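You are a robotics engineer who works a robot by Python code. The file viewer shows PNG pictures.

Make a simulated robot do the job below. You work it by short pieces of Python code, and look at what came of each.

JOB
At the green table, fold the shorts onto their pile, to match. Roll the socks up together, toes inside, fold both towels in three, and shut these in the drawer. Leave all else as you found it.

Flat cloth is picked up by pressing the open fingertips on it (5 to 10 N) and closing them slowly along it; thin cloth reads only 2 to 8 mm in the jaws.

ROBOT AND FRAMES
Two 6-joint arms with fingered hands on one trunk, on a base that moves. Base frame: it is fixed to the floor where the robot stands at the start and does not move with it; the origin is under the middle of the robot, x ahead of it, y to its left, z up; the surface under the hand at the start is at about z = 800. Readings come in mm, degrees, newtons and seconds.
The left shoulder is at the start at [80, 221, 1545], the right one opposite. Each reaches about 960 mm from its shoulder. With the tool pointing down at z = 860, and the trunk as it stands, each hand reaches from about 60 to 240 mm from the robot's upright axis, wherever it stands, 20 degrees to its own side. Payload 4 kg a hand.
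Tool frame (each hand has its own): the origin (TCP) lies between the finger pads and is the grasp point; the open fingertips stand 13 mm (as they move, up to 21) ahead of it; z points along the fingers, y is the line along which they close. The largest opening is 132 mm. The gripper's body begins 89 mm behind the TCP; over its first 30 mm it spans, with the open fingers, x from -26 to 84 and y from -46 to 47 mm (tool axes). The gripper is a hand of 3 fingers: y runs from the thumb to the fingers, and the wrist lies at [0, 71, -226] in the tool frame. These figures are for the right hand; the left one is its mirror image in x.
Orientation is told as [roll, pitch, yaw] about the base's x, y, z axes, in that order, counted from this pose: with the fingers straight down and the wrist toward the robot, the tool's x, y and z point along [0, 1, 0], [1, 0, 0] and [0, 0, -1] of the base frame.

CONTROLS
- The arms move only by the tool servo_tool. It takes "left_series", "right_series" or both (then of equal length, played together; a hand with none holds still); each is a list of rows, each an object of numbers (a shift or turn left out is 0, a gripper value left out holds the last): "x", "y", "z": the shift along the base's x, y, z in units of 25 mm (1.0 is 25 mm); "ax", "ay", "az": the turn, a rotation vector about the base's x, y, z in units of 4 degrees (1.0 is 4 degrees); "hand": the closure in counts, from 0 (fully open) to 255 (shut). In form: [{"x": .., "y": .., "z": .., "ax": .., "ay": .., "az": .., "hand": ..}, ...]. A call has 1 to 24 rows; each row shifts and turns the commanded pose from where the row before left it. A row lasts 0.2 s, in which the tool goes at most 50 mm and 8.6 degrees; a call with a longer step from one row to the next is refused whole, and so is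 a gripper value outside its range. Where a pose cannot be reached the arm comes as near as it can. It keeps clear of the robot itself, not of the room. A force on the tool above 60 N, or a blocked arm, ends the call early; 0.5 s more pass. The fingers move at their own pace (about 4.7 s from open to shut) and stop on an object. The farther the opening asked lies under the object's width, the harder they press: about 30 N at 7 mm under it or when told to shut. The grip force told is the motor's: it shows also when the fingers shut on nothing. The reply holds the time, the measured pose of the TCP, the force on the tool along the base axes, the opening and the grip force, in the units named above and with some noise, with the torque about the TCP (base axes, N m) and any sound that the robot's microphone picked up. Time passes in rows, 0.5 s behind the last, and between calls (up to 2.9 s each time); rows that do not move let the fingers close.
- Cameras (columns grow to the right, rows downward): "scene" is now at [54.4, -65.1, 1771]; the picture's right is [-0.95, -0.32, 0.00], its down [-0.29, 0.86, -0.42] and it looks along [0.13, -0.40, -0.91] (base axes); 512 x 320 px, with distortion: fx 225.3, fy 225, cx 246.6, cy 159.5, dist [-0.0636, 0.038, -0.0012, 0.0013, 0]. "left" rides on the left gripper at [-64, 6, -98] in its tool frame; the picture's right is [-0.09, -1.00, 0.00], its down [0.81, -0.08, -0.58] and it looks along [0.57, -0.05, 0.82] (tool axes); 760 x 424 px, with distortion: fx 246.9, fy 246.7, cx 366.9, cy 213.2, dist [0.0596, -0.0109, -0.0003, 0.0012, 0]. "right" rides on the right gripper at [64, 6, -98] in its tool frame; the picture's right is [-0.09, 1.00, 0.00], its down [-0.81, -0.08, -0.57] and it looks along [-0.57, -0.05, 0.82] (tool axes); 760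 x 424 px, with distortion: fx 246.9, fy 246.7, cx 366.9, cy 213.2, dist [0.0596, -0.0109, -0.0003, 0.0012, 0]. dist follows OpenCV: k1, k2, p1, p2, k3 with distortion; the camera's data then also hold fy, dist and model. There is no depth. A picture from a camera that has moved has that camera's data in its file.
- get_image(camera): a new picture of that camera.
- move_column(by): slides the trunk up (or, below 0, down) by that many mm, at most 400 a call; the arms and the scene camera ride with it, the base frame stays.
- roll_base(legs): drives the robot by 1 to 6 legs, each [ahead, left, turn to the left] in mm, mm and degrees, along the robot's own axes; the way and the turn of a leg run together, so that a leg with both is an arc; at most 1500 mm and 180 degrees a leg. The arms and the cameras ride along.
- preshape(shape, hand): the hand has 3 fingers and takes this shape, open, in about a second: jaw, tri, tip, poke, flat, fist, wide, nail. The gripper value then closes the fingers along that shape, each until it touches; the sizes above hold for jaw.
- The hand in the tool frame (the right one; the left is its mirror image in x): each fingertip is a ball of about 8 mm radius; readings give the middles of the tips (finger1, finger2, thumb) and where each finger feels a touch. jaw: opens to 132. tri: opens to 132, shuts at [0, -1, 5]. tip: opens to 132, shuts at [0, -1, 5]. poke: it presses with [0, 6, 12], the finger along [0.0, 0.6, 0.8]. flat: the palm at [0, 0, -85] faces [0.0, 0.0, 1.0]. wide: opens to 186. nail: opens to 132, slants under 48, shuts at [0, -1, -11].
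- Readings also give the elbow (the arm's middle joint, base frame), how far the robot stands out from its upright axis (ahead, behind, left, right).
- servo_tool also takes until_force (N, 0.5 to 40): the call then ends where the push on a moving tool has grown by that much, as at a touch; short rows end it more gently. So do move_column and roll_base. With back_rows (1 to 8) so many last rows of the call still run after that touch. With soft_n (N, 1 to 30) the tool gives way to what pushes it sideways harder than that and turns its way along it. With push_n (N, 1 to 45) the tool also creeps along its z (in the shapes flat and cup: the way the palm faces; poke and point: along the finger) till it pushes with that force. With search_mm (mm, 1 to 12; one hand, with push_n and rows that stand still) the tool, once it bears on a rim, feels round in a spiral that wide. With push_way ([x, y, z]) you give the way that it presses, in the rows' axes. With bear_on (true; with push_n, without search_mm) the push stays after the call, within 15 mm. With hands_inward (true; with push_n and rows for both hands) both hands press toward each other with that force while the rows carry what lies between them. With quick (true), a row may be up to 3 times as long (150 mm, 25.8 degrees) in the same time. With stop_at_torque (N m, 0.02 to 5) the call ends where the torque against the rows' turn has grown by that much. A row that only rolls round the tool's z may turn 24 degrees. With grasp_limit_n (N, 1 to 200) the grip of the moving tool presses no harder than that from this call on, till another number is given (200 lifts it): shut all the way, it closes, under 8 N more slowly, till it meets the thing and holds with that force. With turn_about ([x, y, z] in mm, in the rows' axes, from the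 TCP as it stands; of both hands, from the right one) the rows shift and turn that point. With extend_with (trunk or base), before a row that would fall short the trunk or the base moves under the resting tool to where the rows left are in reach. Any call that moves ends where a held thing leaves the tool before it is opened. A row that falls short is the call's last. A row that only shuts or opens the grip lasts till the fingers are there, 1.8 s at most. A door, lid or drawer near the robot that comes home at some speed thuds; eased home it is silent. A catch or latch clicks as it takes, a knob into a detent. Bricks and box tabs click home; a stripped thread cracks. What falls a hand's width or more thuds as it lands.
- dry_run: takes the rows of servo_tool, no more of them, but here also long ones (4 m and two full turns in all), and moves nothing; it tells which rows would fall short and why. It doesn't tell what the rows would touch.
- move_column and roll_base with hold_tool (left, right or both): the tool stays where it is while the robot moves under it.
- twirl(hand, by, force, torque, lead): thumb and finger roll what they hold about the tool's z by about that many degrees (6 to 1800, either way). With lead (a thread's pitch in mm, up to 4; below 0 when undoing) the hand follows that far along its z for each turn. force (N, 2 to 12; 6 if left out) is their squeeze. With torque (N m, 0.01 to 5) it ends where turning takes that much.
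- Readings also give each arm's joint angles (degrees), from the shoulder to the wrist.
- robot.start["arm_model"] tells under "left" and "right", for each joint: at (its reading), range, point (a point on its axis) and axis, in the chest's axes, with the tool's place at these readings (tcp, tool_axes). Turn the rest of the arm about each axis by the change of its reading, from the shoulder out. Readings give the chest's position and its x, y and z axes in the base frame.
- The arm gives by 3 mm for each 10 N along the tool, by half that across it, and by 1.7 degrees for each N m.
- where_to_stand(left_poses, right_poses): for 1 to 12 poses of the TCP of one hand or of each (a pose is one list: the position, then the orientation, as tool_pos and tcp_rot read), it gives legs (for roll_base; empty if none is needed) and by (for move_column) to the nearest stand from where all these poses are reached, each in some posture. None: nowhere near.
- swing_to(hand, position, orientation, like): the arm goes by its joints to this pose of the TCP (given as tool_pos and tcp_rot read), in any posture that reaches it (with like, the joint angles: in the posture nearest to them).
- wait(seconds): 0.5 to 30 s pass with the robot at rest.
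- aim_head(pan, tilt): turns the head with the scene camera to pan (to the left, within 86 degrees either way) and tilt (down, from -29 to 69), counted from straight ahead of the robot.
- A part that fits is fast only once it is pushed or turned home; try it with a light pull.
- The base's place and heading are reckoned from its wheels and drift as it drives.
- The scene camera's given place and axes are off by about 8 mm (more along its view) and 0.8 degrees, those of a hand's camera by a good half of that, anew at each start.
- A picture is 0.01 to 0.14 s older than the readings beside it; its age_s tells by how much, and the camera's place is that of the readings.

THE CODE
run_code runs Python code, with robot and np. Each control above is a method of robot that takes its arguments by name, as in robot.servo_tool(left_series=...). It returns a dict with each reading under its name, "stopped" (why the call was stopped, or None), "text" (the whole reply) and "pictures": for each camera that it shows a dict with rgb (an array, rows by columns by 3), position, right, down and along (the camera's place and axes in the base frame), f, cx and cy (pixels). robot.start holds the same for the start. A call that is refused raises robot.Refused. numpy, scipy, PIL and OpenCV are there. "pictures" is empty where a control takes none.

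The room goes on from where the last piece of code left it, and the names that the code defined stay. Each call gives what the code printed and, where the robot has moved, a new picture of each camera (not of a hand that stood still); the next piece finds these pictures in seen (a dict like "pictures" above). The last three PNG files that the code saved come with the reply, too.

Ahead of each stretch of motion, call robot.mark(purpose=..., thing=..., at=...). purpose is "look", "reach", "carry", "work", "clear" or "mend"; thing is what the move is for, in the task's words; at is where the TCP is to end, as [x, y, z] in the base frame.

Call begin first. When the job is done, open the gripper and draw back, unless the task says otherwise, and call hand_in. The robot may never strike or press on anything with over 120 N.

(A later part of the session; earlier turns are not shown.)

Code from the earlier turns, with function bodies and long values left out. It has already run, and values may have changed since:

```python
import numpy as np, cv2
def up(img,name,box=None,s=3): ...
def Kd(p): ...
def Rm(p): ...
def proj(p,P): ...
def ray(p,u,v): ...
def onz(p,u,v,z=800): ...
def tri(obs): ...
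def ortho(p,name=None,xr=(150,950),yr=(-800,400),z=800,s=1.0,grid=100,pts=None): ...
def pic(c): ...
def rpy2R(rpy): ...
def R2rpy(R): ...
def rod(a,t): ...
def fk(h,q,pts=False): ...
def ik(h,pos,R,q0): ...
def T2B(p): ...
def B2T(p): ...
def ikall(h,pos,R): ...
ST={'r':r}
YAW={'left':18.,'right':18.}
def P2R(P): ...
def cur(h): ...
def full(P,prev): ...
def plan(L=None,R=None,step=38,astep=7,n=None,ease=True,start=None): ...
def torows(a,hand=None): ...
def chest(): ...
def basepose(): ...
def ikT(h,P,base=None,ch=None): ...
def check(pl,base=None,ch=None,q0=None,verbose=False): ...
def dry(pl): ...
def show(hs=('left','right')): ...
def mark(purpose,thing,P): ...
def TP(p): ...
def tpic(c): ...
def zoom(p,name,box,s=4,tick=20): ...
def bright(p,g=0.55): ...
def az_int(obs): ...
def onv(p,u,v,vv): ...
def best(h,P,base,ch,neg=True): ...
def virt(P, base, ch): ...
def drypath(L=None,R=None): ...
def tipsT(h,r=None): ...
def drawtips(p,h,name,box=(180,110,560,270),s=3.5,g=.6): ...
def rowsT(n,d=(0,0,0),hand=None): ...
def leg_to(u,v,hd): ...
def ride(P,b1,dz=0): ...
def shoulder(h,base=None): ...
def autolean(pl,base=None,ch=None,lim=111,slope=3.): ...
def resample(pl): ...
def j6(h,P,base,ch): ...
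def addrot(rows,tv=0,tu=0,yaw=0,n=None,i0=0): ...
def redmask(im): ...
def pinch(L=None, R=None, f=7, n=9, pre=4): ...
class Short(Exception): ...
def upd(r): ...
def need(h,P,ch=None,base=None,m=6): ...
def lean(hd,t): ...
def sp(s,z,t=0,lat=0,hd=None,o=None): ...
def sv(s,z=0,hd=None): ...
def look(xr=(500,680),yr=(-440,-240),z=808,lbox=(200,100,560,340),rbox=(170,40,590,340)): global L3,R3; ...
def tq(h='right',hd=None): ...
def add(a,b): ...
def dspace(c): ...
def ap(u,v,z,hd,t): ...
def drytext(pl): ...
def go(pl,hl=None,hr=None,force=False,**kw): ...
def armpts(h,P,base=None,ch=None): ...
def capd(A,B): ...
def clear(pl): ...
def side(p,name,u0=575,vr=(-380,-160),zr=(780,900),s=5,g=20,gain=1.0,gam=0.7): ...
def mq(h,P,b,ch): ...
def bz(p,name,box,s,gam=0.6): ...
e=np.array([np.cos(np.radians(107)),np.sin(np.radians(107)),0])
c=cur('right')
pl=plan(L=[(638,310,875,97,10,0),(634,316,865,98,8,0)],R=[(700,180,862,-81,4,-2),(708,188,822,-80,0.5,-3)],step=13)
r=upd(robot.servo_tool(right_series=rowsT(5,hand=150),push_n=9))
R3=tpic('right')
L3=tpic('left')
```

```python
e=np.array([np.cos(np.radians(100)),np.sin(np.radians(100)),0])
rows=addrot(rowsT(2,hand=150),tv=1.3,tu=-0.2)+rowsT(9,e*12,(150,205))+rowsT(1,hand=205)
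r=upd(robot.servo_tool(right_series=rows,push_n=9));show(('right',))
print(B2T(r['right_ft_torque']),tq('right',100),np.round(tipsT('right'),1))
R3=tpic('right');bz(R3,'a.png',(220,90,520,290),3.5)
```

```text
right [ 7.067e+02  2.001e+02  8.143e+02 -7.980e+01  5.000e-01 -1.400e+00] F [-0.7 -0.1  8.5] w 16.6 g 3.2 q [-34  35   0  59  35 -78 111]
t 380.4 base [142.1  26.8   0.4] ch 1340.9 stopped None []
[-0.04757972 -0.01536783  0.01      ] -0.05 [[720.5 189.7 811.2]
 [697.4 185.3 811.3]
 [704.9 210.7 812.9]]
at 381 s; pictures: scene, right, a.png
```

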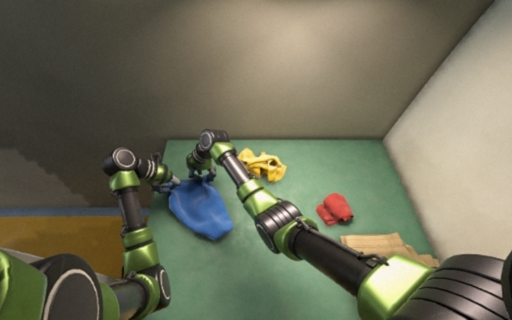

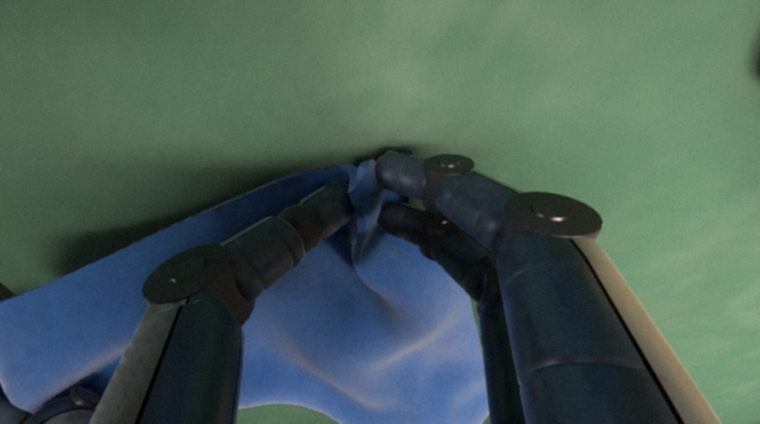

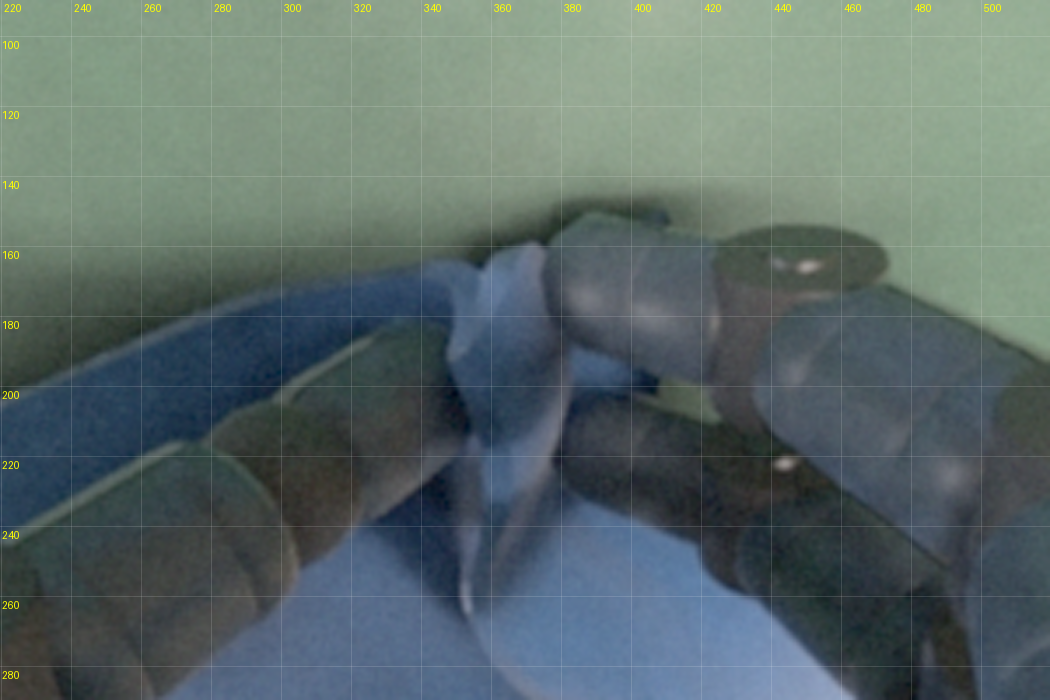

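```python
rows=rowsT(3,(0,0,0),(205,255))+rowsT(2,hand=255)
r=upd(robot.servo_tool(right_series=rows,push_n=7));show(('right',));print(np.round(r['right_fingertips'],1))
c=cur('right')
mark('carry','blue towel',(650,150,1230))
r=go(plan(R=[(c[0],c[1],830,-80,1,0),(690,172,875,-84,6,0)],step=14));show()
print(np.round(r['right_fingertips'],1))
R3=tpic('right');bz(R3,'a.png',(220,90,520,290),3.5);L3=tpic('left')
```

```text
>> left_mean force: [0.18, 0.14, 0.02]
  >> right_mean force: [0.14, -0.05, 7.02]
right [ 7.067e+02  1.995e+02  8.141e+02 -7.990e+01  5.000e-01 -1.400e+00] F [ 0.2 -0.3  6.2] w 12.2 g 29.7 q [-34  35   0  59  35 -78 111]
t 382.1 base [142.2  26.8   0.4] ch 1340.9 stopped None []
[[ 12.   10.3   3.4]
 [-11.4  10.2   3.4]
 [  0.6  -7.8   1.1]]
left [634.1 315.7 865.2  97.8   8.   -0. ] F [ 0.3 -0.6  0. ] w 11.5 g 29.9 q [  20    5    0  111   46 -112   94]
right [ 6.890e+02  1.715e+02  8.716e+02 -8.420e+01  5.900e+00 -3.000e-01] F [ 0.1  1.1 -0.3] w 12.2 g 29.8 q [-33  26   0  83  32 -85 120]
t 384.0 base [142.1  26.8   0.4] ch 1340.8 stopped None []
[[ 12.   10.3   3.4]
 [-11.8   9.4   2.8]
 [  0.6  -7.8   1.1]]
at 384 s; pictures: scene, right, a.png
```

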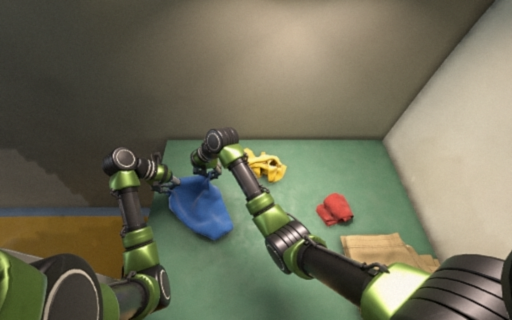

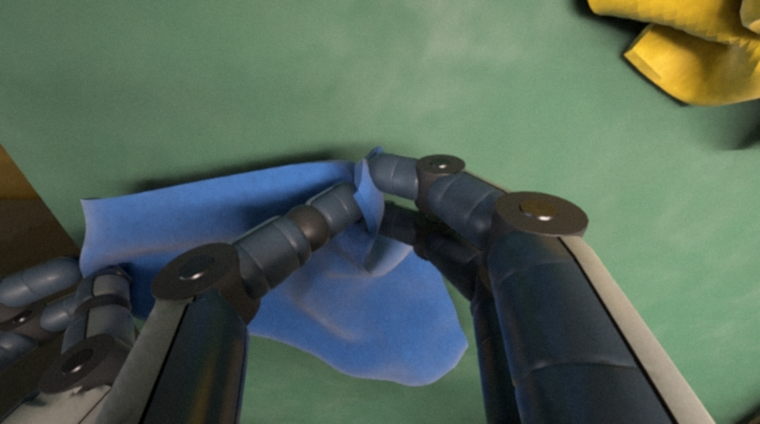

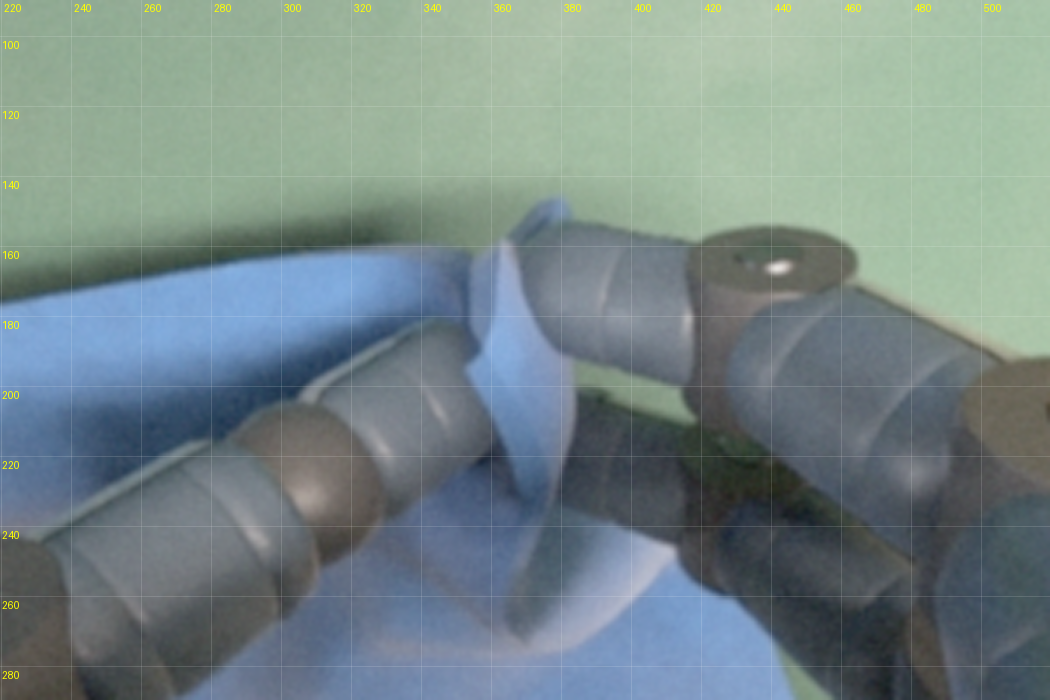

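```python
for z in (1230,1270):
  for tu in (25,35,45):
    print(z,tu,best('left',(660,134,z-20,92,tu,0),None,1585),best('right',(660,-12,z,-90,tu,0),None,1585))
pl=plan(L=[(660,215,930,94,24,0),(660,134,975,92,35,0)],R=[(675,68,945,-88,22,0),(660,-12,995,-90,35,0)],step=26);check(pl);clear(pl)
d=np.linalg.norm(pl['left'][:,:3]-pl['right'][:,:3],axis=1);print(d.round())
```

```text
1230 25 (16, array([ -8,   4,   0, 128,  37, -98, 107])) (17, array([-18,   8,   0, 127,  31, -98, 114]))
1230 35 (15, array([ -9,  -3,   0, 132,  35, -88,  99])) (15, array([-19,   1,   0, 131,  27, -88, 107]))
1230 45 (13, array([ -9, -10,   0, 134,  34, -76,  90])) (13, array([-21,  -5,   0, 133,  24, -75, 100]))
1270 25 (10, array([  -8,    8,    0,  131,   38, -104,  111])) (11, array([ -18,   12,    0,  130,   32, -104,  118]))
1270 35 (11, array([ -9,   1,   0, 135,  35, -94, 103])) (12, array([-19,   6,   0, 134,  27, -94, 111]))
1270 45 (9, array([ -9,  -6,   0, 138,  34, -82,  95])) (9, array([-21,  -1,   0, 137,  23, -83, 104]))
left margins [3, 4, 6, 8, 10, 12, 14, 17, 18, 16, 14, 14] end q [ -9.  -2.   0. 133.  35. -89. 100.]
right margins [30, 29, 28, 27, 26, 25, 25, 25, 24, 20, 16, 14] end q [-19.   2.   0. 132.  27. -89. 108.]
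clearance [53, 50, 50, 45, 50, 41]
[154. 153. 152. 150. 149. 149. 149. 148. 148. 148. 148. 147.]
at 384 s; pictures: none, as the robot has not moved
```

```python
r=go(pl)
if not r['stopped']:
    r=upd(robot.move_column(by=243))
show()
S=tpic('scene');L3=tpic('left');R3=tpic('right')
side(S,'a.png',u0=650,vr=(-140,260),zr=(770,1290),s=1.8,g=50,gam=0.6)
```

```text
left [ 6.6070e+02  1.3460e+02  1.2169e+03  9.2400e+01  3.5000e+01 -1.0000e-01] F [-1.2 -0.4  0.1] w 11.2 g 30.2 q [ -8  -2   0 133  35 -89 100]
right [ 6.6090e+02 -1.1400e+01  1.2371e+03 -8.9900e+01  3.5100e+01  1.0000e-01] F [-0.8 -0.6 -1.4] w 12.2 g 30.1 q [-20   2   0 132  27 -89 108]
t 391.4 base [142.1  26.8   0.4] ch 1583.6 stopped None []
at 392 s; pictures: scene, right, left, a.png
```

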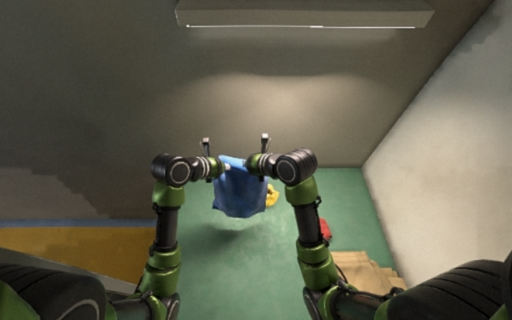

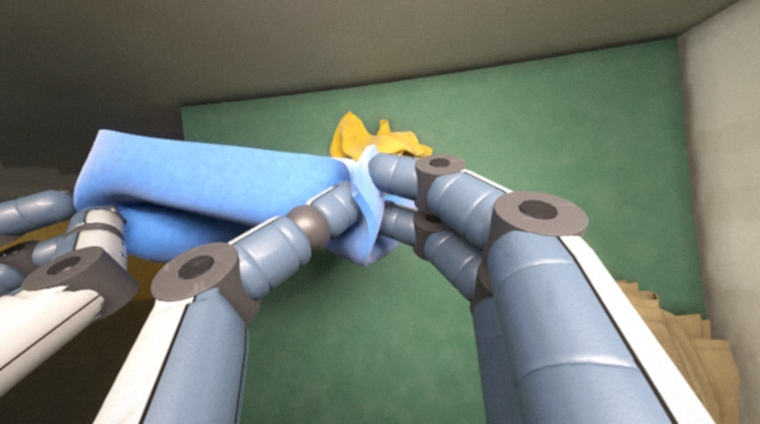

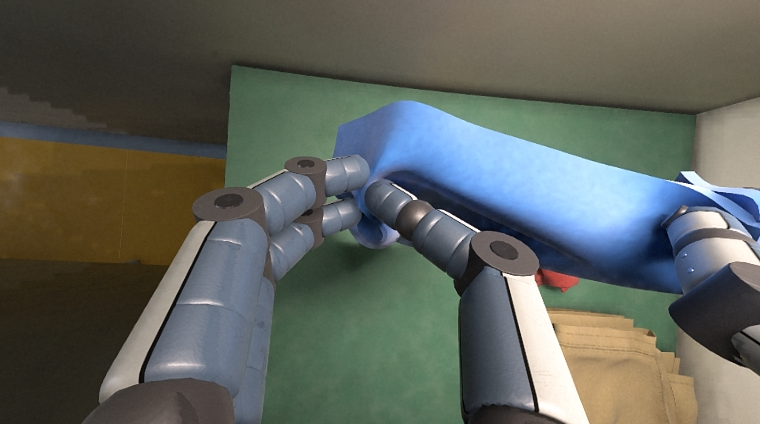

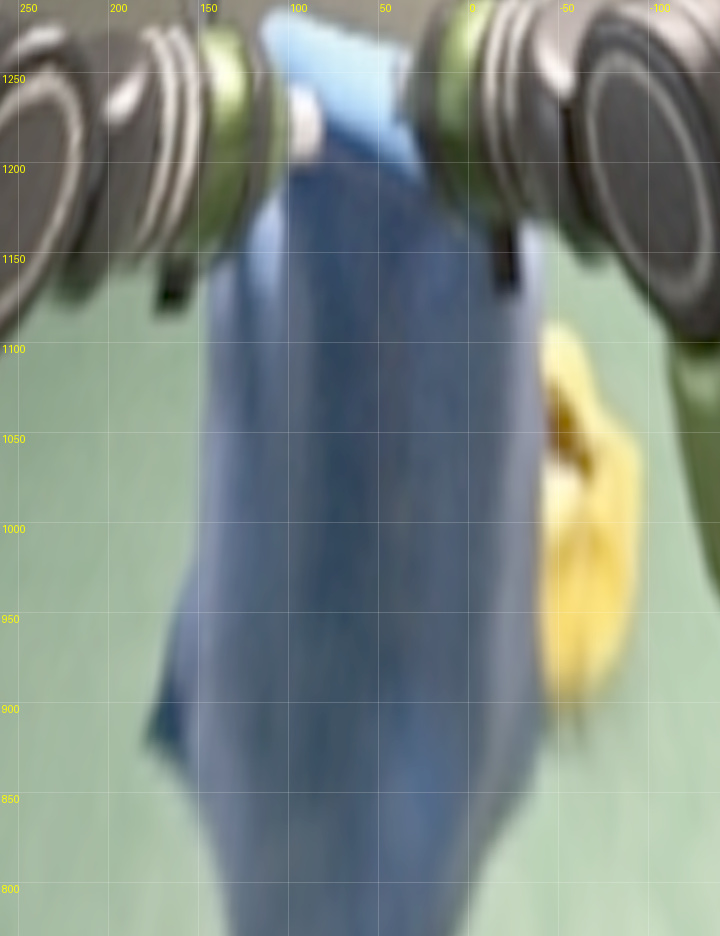

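```python
mark('carry','blue towel: lay it out',(320,60,950))
lg=leg_to(-60,25,0);print(lg)
r=upd(robot.roll_base(legs=[lg]))
for h in YAW: YAW[h]+=lg[2]
show()
def two(u,z,tu,vc=60,hw=73.5,dz=20,du=0): return (u-du,vc+hw,z-dz/2,91,tu,0),(u+du,vc-hw,z+dz/2,-90,tu,0)
W=[two(560,1232,35),two(585,1205,35),two(520,1130,32),two(420,1040,25),two(320,950,16)]
pl=plan(L=[w[0] for w in W],R=[w[1] for w in W],step=26);check(pl);clear(pl)
r=go(pl);show()
S=tpic('scene');L3=tpic('left');R3=tpic('right')
ortho(S,'o1.png',xr=(200,720),yr=(-200,320),s=1.9,z=805,grid=50)
```

```text
[-202.2, -1.1, -0.4]
left [ 4.590e+02  1.308e+02  1.217e+03  9.210e+01  3.500e+01 -3.000e-01] F [-0.9 -0.1  0.5] w 11.2 g 30.3 q [ -8  -2   0 133  35 -89 100]
right [ 4.5880e+02 -1.5500e+01  1.2371e+03 -9.0200e+01  3.5000e+01 -1.0000e-01] F [-1.  -1.2 -1.4] w 12.2 g 30.1 q [-20   2   0 132  27 -89 108]
t 394.6 base [-64.1  22.2   0.1] ch 1583.6 stopped None []
left margins [14, 16, 20, 24, 25, 26, 30, 32, 33, 34, 35, 35, 34, 34, 34, 34, 35, 36, 37, 38, 39, 40] end q [-10. -21.   0. 107.  40. -67.  85.]
right margins [15, 17, 21, 25, 27, 28, 32, 34, 35, 36, 35, 34, 34, 34, 33, 34, 34, 35, 36, 37, 38, 38] end q [-25. -18.   0. 108.  34. -62. 101.]
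clearance [46, 42, 45, 46, 46, 53, 44, 46, 49, 45, 43]
left [ 3.182e+02  1.328e+02  9.413e+02  9.100e+01  1.620e+01 -1.000e-01] F [ 0.1  0.  -0.1] w 11.2 g 29.9 q [-10 -21   0 107  40 -67  85]
right [ 3.183e+02 -1.390e+01  9.605e+02 -9.010e+01  1.600e+01 -1.000e-01] F [-0.6 -0.5 -0.5] w 12.2 g 29.9 q [-26 -18   0 108  33 -62 101]
t 399.6 base [-64.1  22.2   0.1] ch 1583.6 stopped None []
at 400 s; pictures: scene, right, left, o1.png
```

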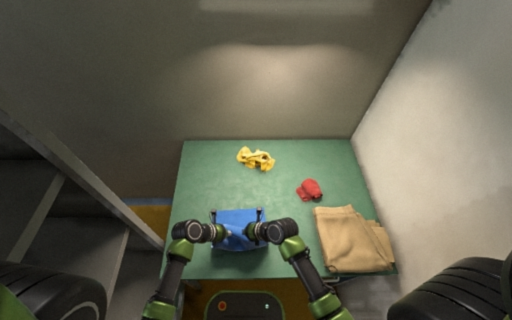

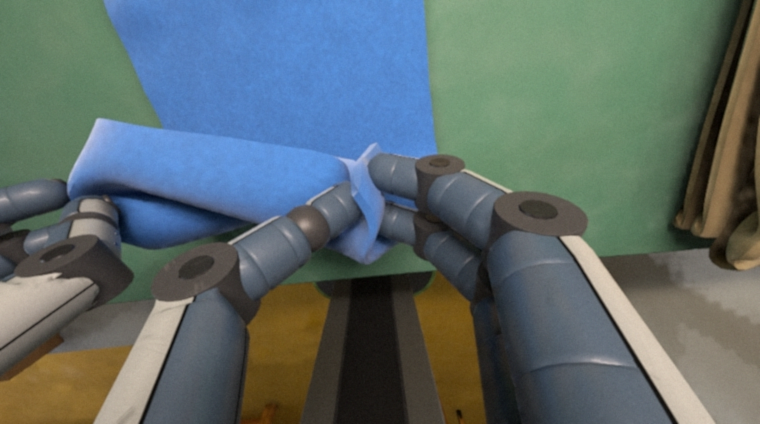

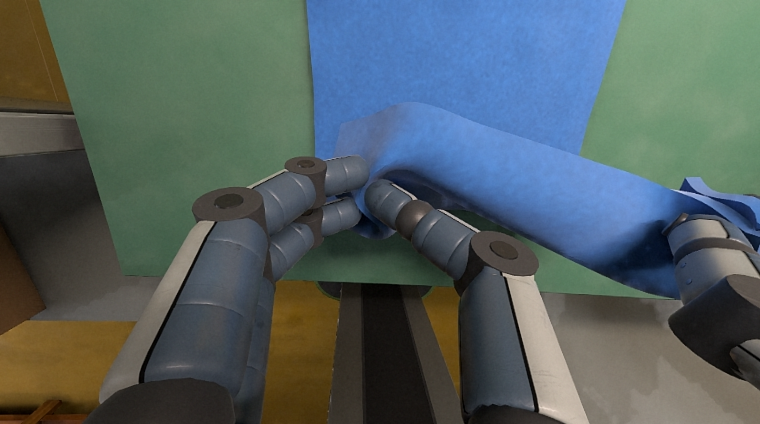

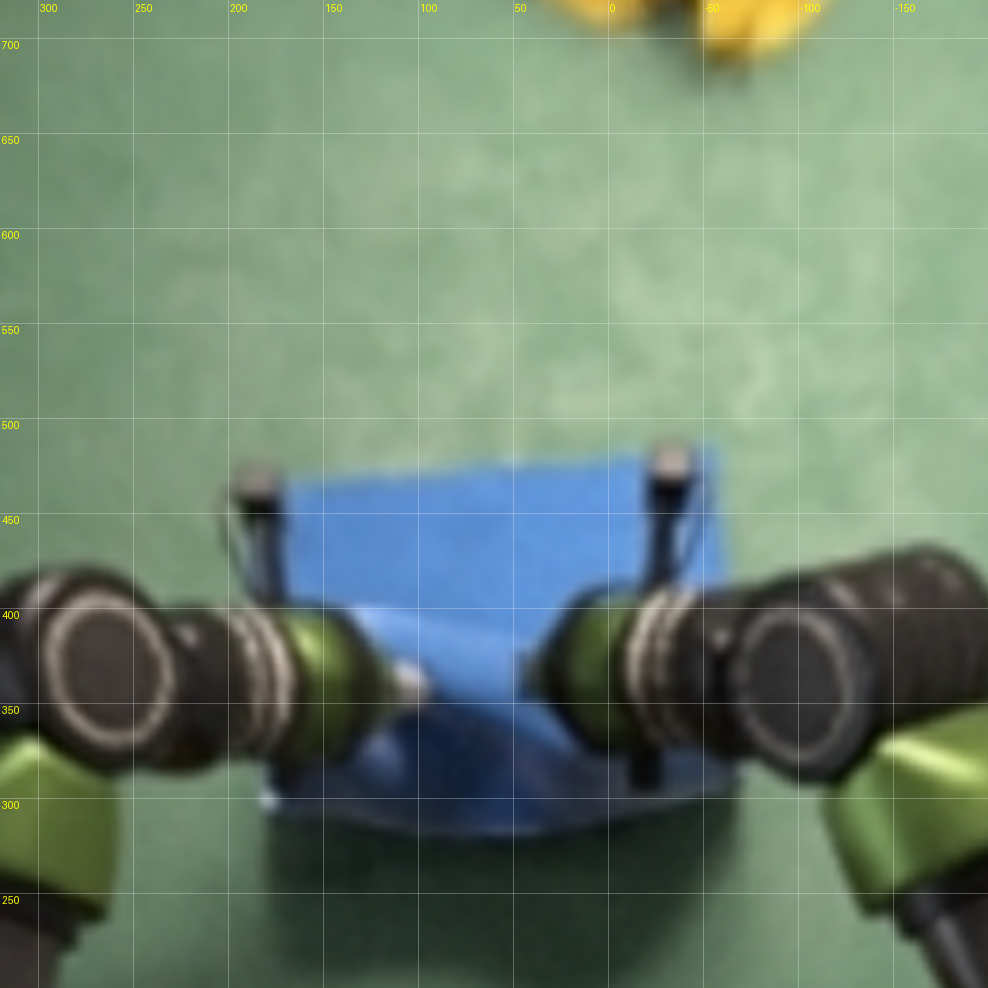

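```python
ortho(L3,'o1.png',xr=(150,520),yr=(-120,420),s=2,z=804,grid=50)
ortho(R3,'o2.png',xr=(150,520),yr=(-340,220),s=2,z=804,grid=50)
ortho(S,'o3.png',xr=(150,520),yr=(-340,420),s=1.5,z=804,grid=50)
```

```text
at 400 s; pictures: o1.png, o2.png, o3.png
```

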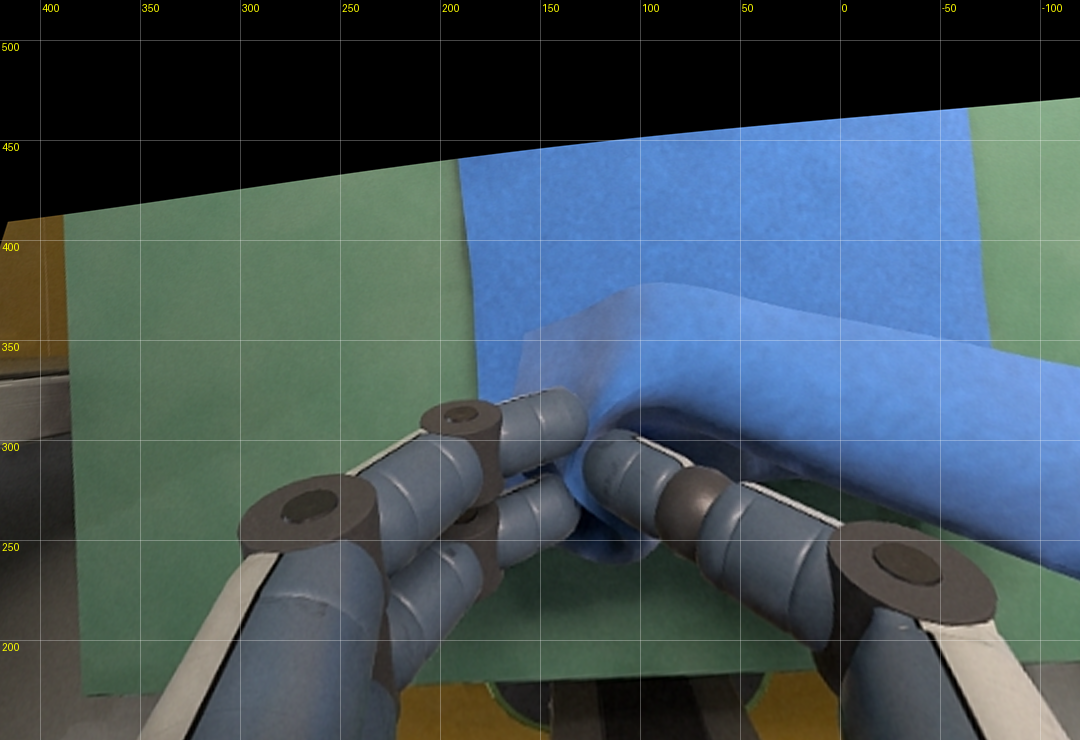

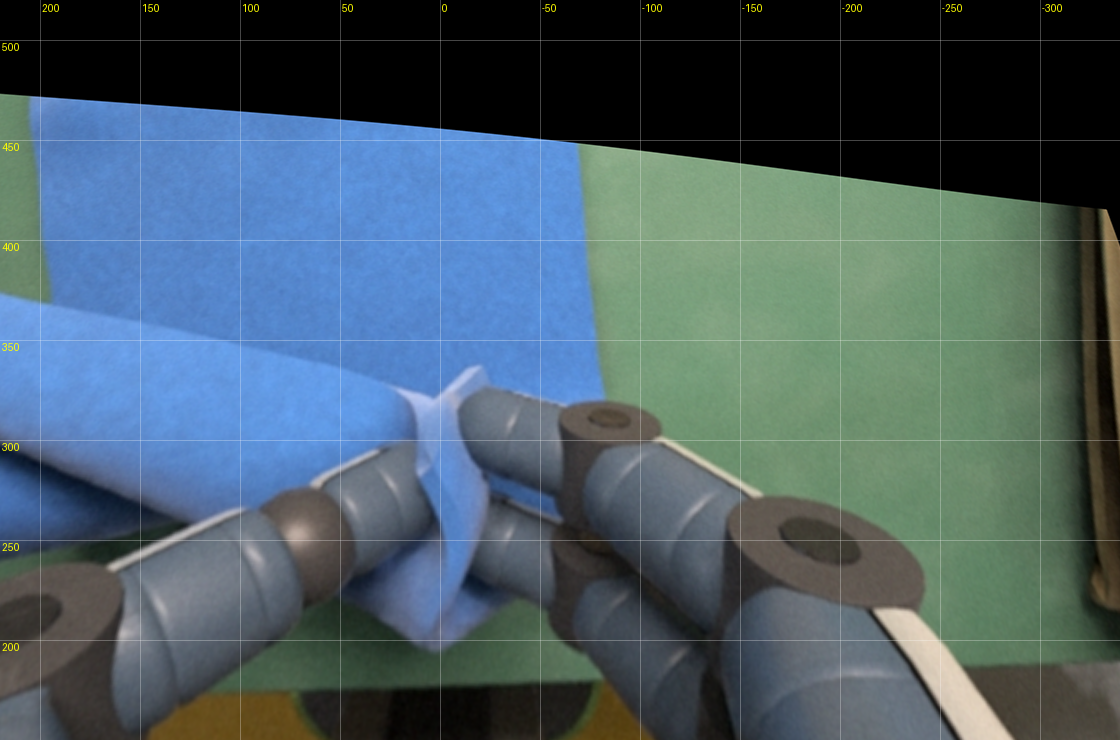

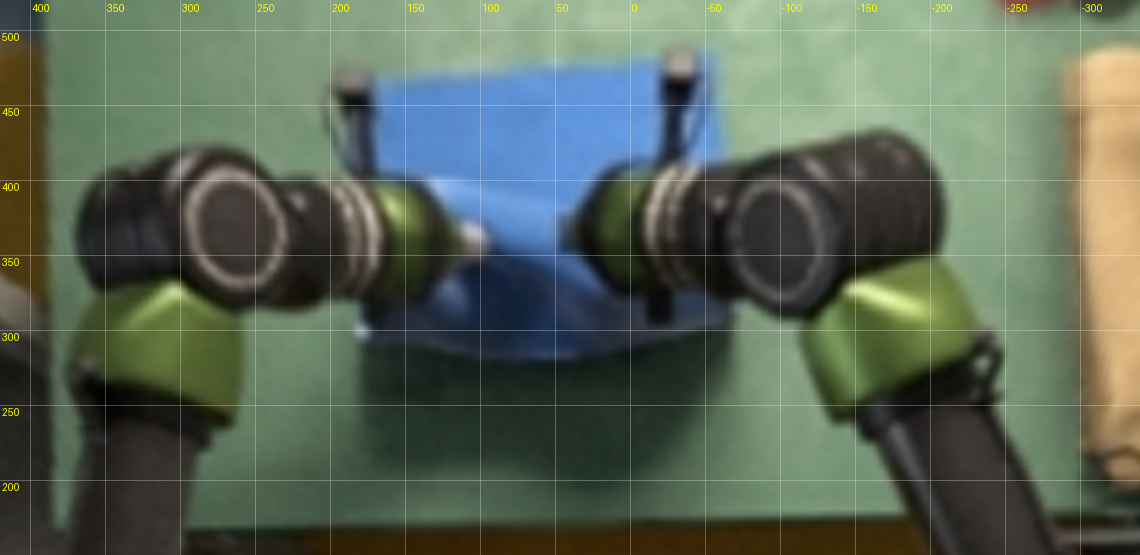

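```python
mark('work','blue towel: first fold',(325,60,822))
pl=plan(L=[(280,133,895,93,10,0),(282,134,858,95,4,0),(302,136,828,96,0,0)],R=[(292,-14,920,-88,10,0),(308,-13,872,-86,4,0),(345,-9,828,-85,0,0)],step=16);check(pl)
print(np.linalg.norm(pl['left'][:,:3]-pl['right'][:,:3],axis=1).round())
r=go(pl);show()
S=tpic('scene');L3=tpic('left');R3=tpic('right')
ortho(S,'o3.png',xr=(170,540),yr=(-160,280),s=2.2,z=806,grid=50)
```

```text
left margins [40, 40, 41, 42, 43, 44, 45, 47, 48, 49, 49, 49, 49, 49] end q [ -8. -10.   0.  80.  43. -66.  87.]
right margins [38, 39, 39, 41, 43, 45, 49, 49, 49, 49, 48, 49, 49, 49] end q [-19.   1.   0.  68.  43. -65.  87.]
[148. 148. 149. 149. 149. 150. 149. 149. 150. 150. 151. 151. 151. 151.]
left [ 3.024e+02  1.361e+02  8.272e+02  9.590e+01 -2.000e-01  1.000e-01] F [0.4 0.2 0.7] w 10.9 g 29.7 q [ -8 -10   0  80  43 -66  87]
right [ 3.447e+02 -8.400e+00  8.284e+02 -8.480e+01  1.000e-01  3.000e-01] F [-0.9  0.1 -0.3] w 12.2 g 29.8 q [-20   0   0  69  44 -65  87]
t 403.0 base [-64.1  22.2   0.1] ch 1583.6 stopped None []
at 403 s; pictures: scene, right, left, o3.png
```

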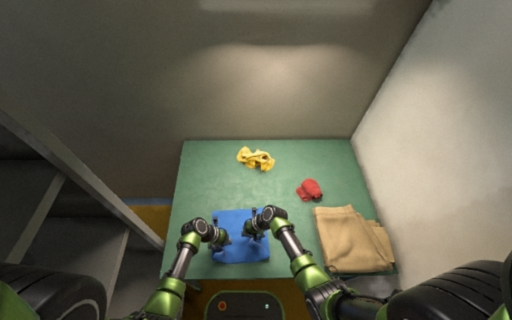

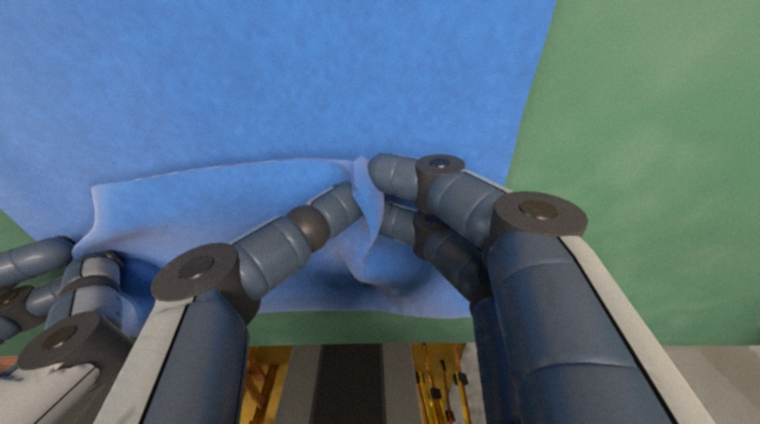

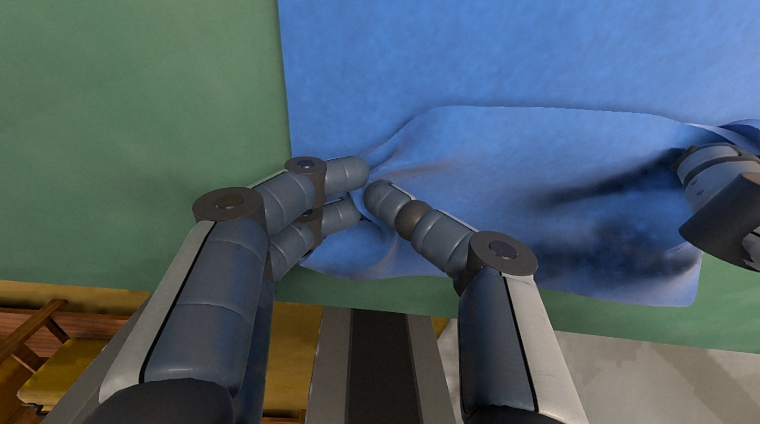

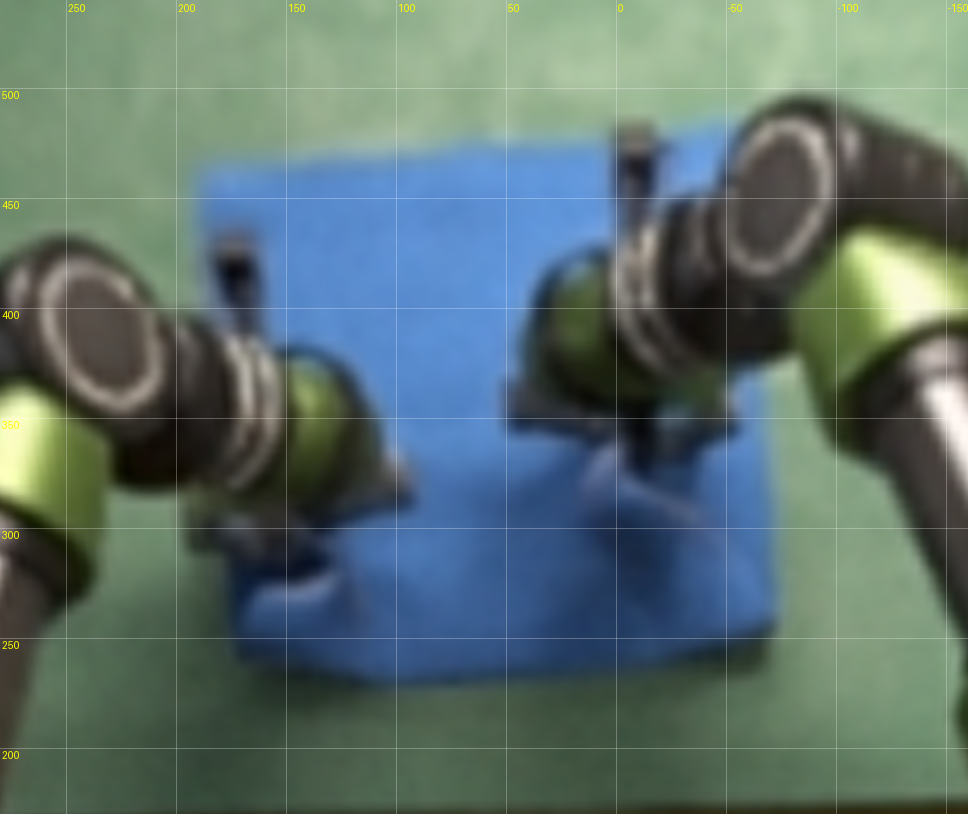

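```python
r=upd(robot.servo_tool(left_series=rowsT(6,(0,8,2),hand=170),right_series=rowsT(6,(0,-8,2),hand=170)))
mark('reach','blue towel: far corners',(465,70,822))
pl=plan(L=[(310,146,865,96,0,0),(400,152,905,96,4,0),(445,156,905,95,5,0)],R=[(352,-18,865,-85,0,0),(425,-16,905,-85,4,0),(462,-14,905,-85,5,0)],step=22);check(pl)
r=go(pl,hl=152,hr=152);show()
S=tpic('scene');L3=tpic('left');R3=tpic('right')
ortho(L3,'o1.png',xr=(200,540),yr=(-110,260),s=2.7,z=810,grid=50,pts=tipsT('left'))
ortho(R3,'o2.png',xr=(200,540),yr=(-130,240),s=2.7,z=810,grid=50,pts=tipsT('right'))
ortho(S,'o3.png',xr=(170,540),yr=(-160,280),s=2.2,z=810,grid=50)
```

```text
left margins [47, 46, 44, 42, 40, 39, 39, 39, 39, 39, 39] end q [ -3.   4.   0.  78.  41. -75.  88.]
right margins [48, 47, 44, 42, 41, 40, 40, 40, 41, 41, 42] end q [-14.  11.   0.  69.  40. -73.  88.]
left [4.447e+02 1.562e+02 9.050e+02 9.510e+01 5.000e+00 1.000e-01] F [-0.   0.4 -1.1] w 52.8 g 0.0 q [ -3   4   0  79  41 -76  88]
right [ 4.622e+02 -1.370e+01  9.051e+02 -8.510e+01  4.800e+00 -1.000e-01] F [ 0.7 -0.4 -0.3] w 53.8 g 0.0 q [-15  11   0  70  40 -73  89]
t 407.5 base [-64.1  22.2   0.1] ch 1583.6 stopped None []
at 407 s; pictures: scene, right, left, o1.png, o2.png, o3.png
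```

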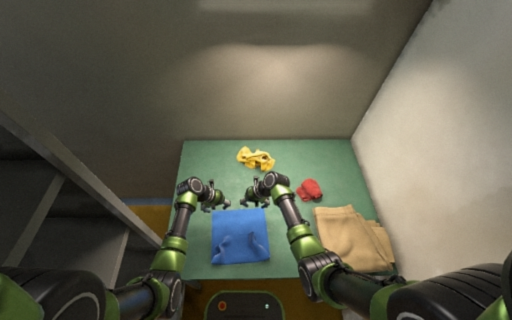

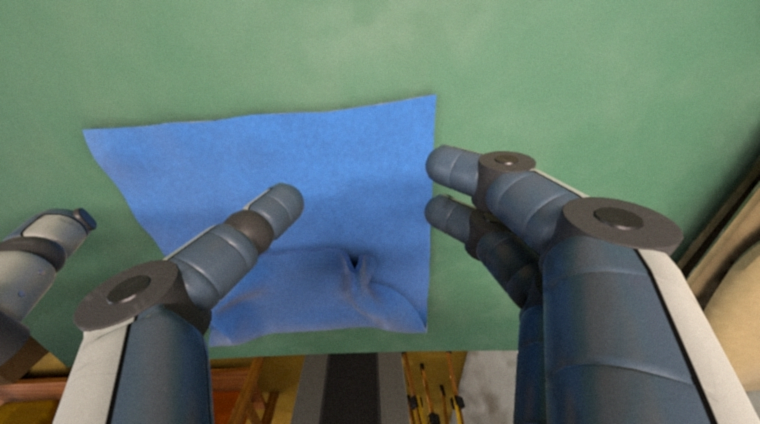

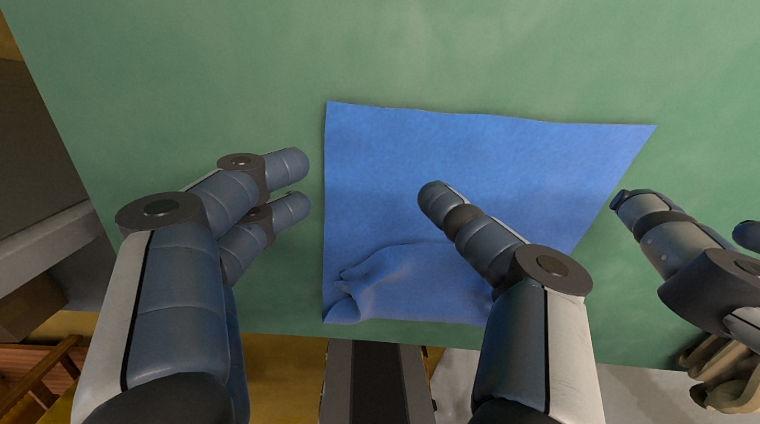

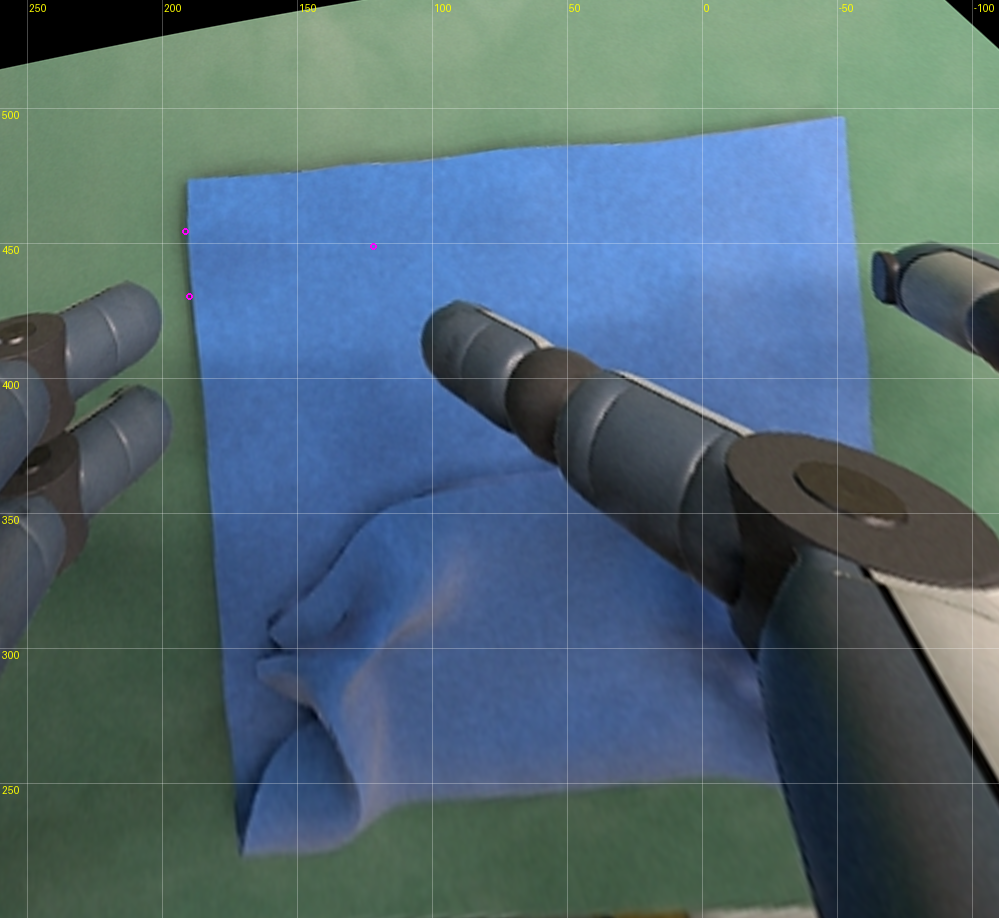

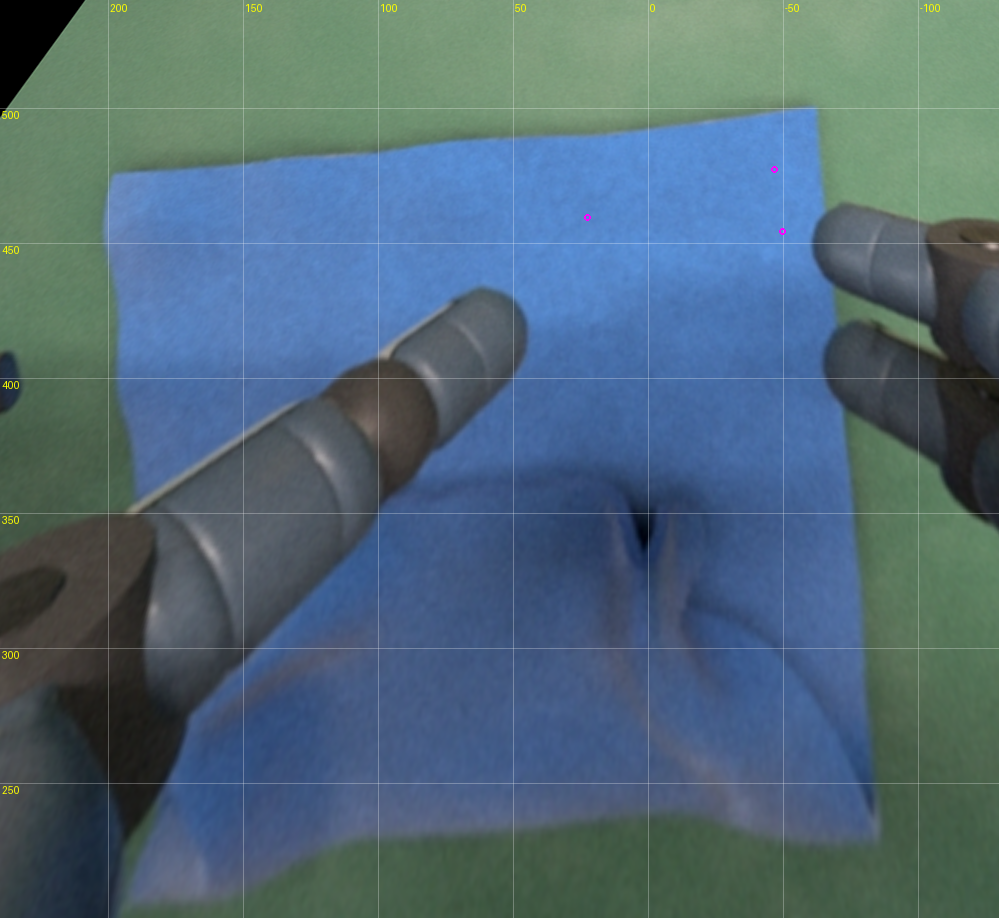

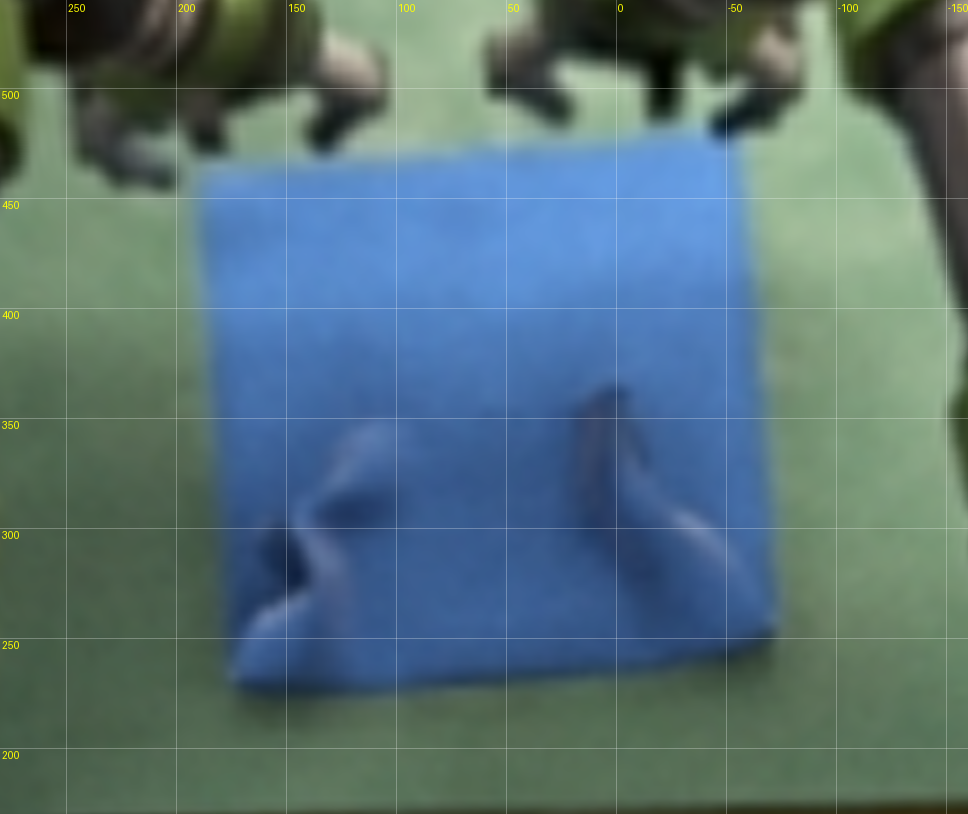

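```python
bz(L3,'a.png',(305,220,465,335),7,0.8);bz(R3,'b.png',(300,225,450,345),7,0.8);bz(S,'c.png',(200,215,285,275),12,0.7)
```

```text
at 407 s; pictures: a.png, b.png, c.png
```

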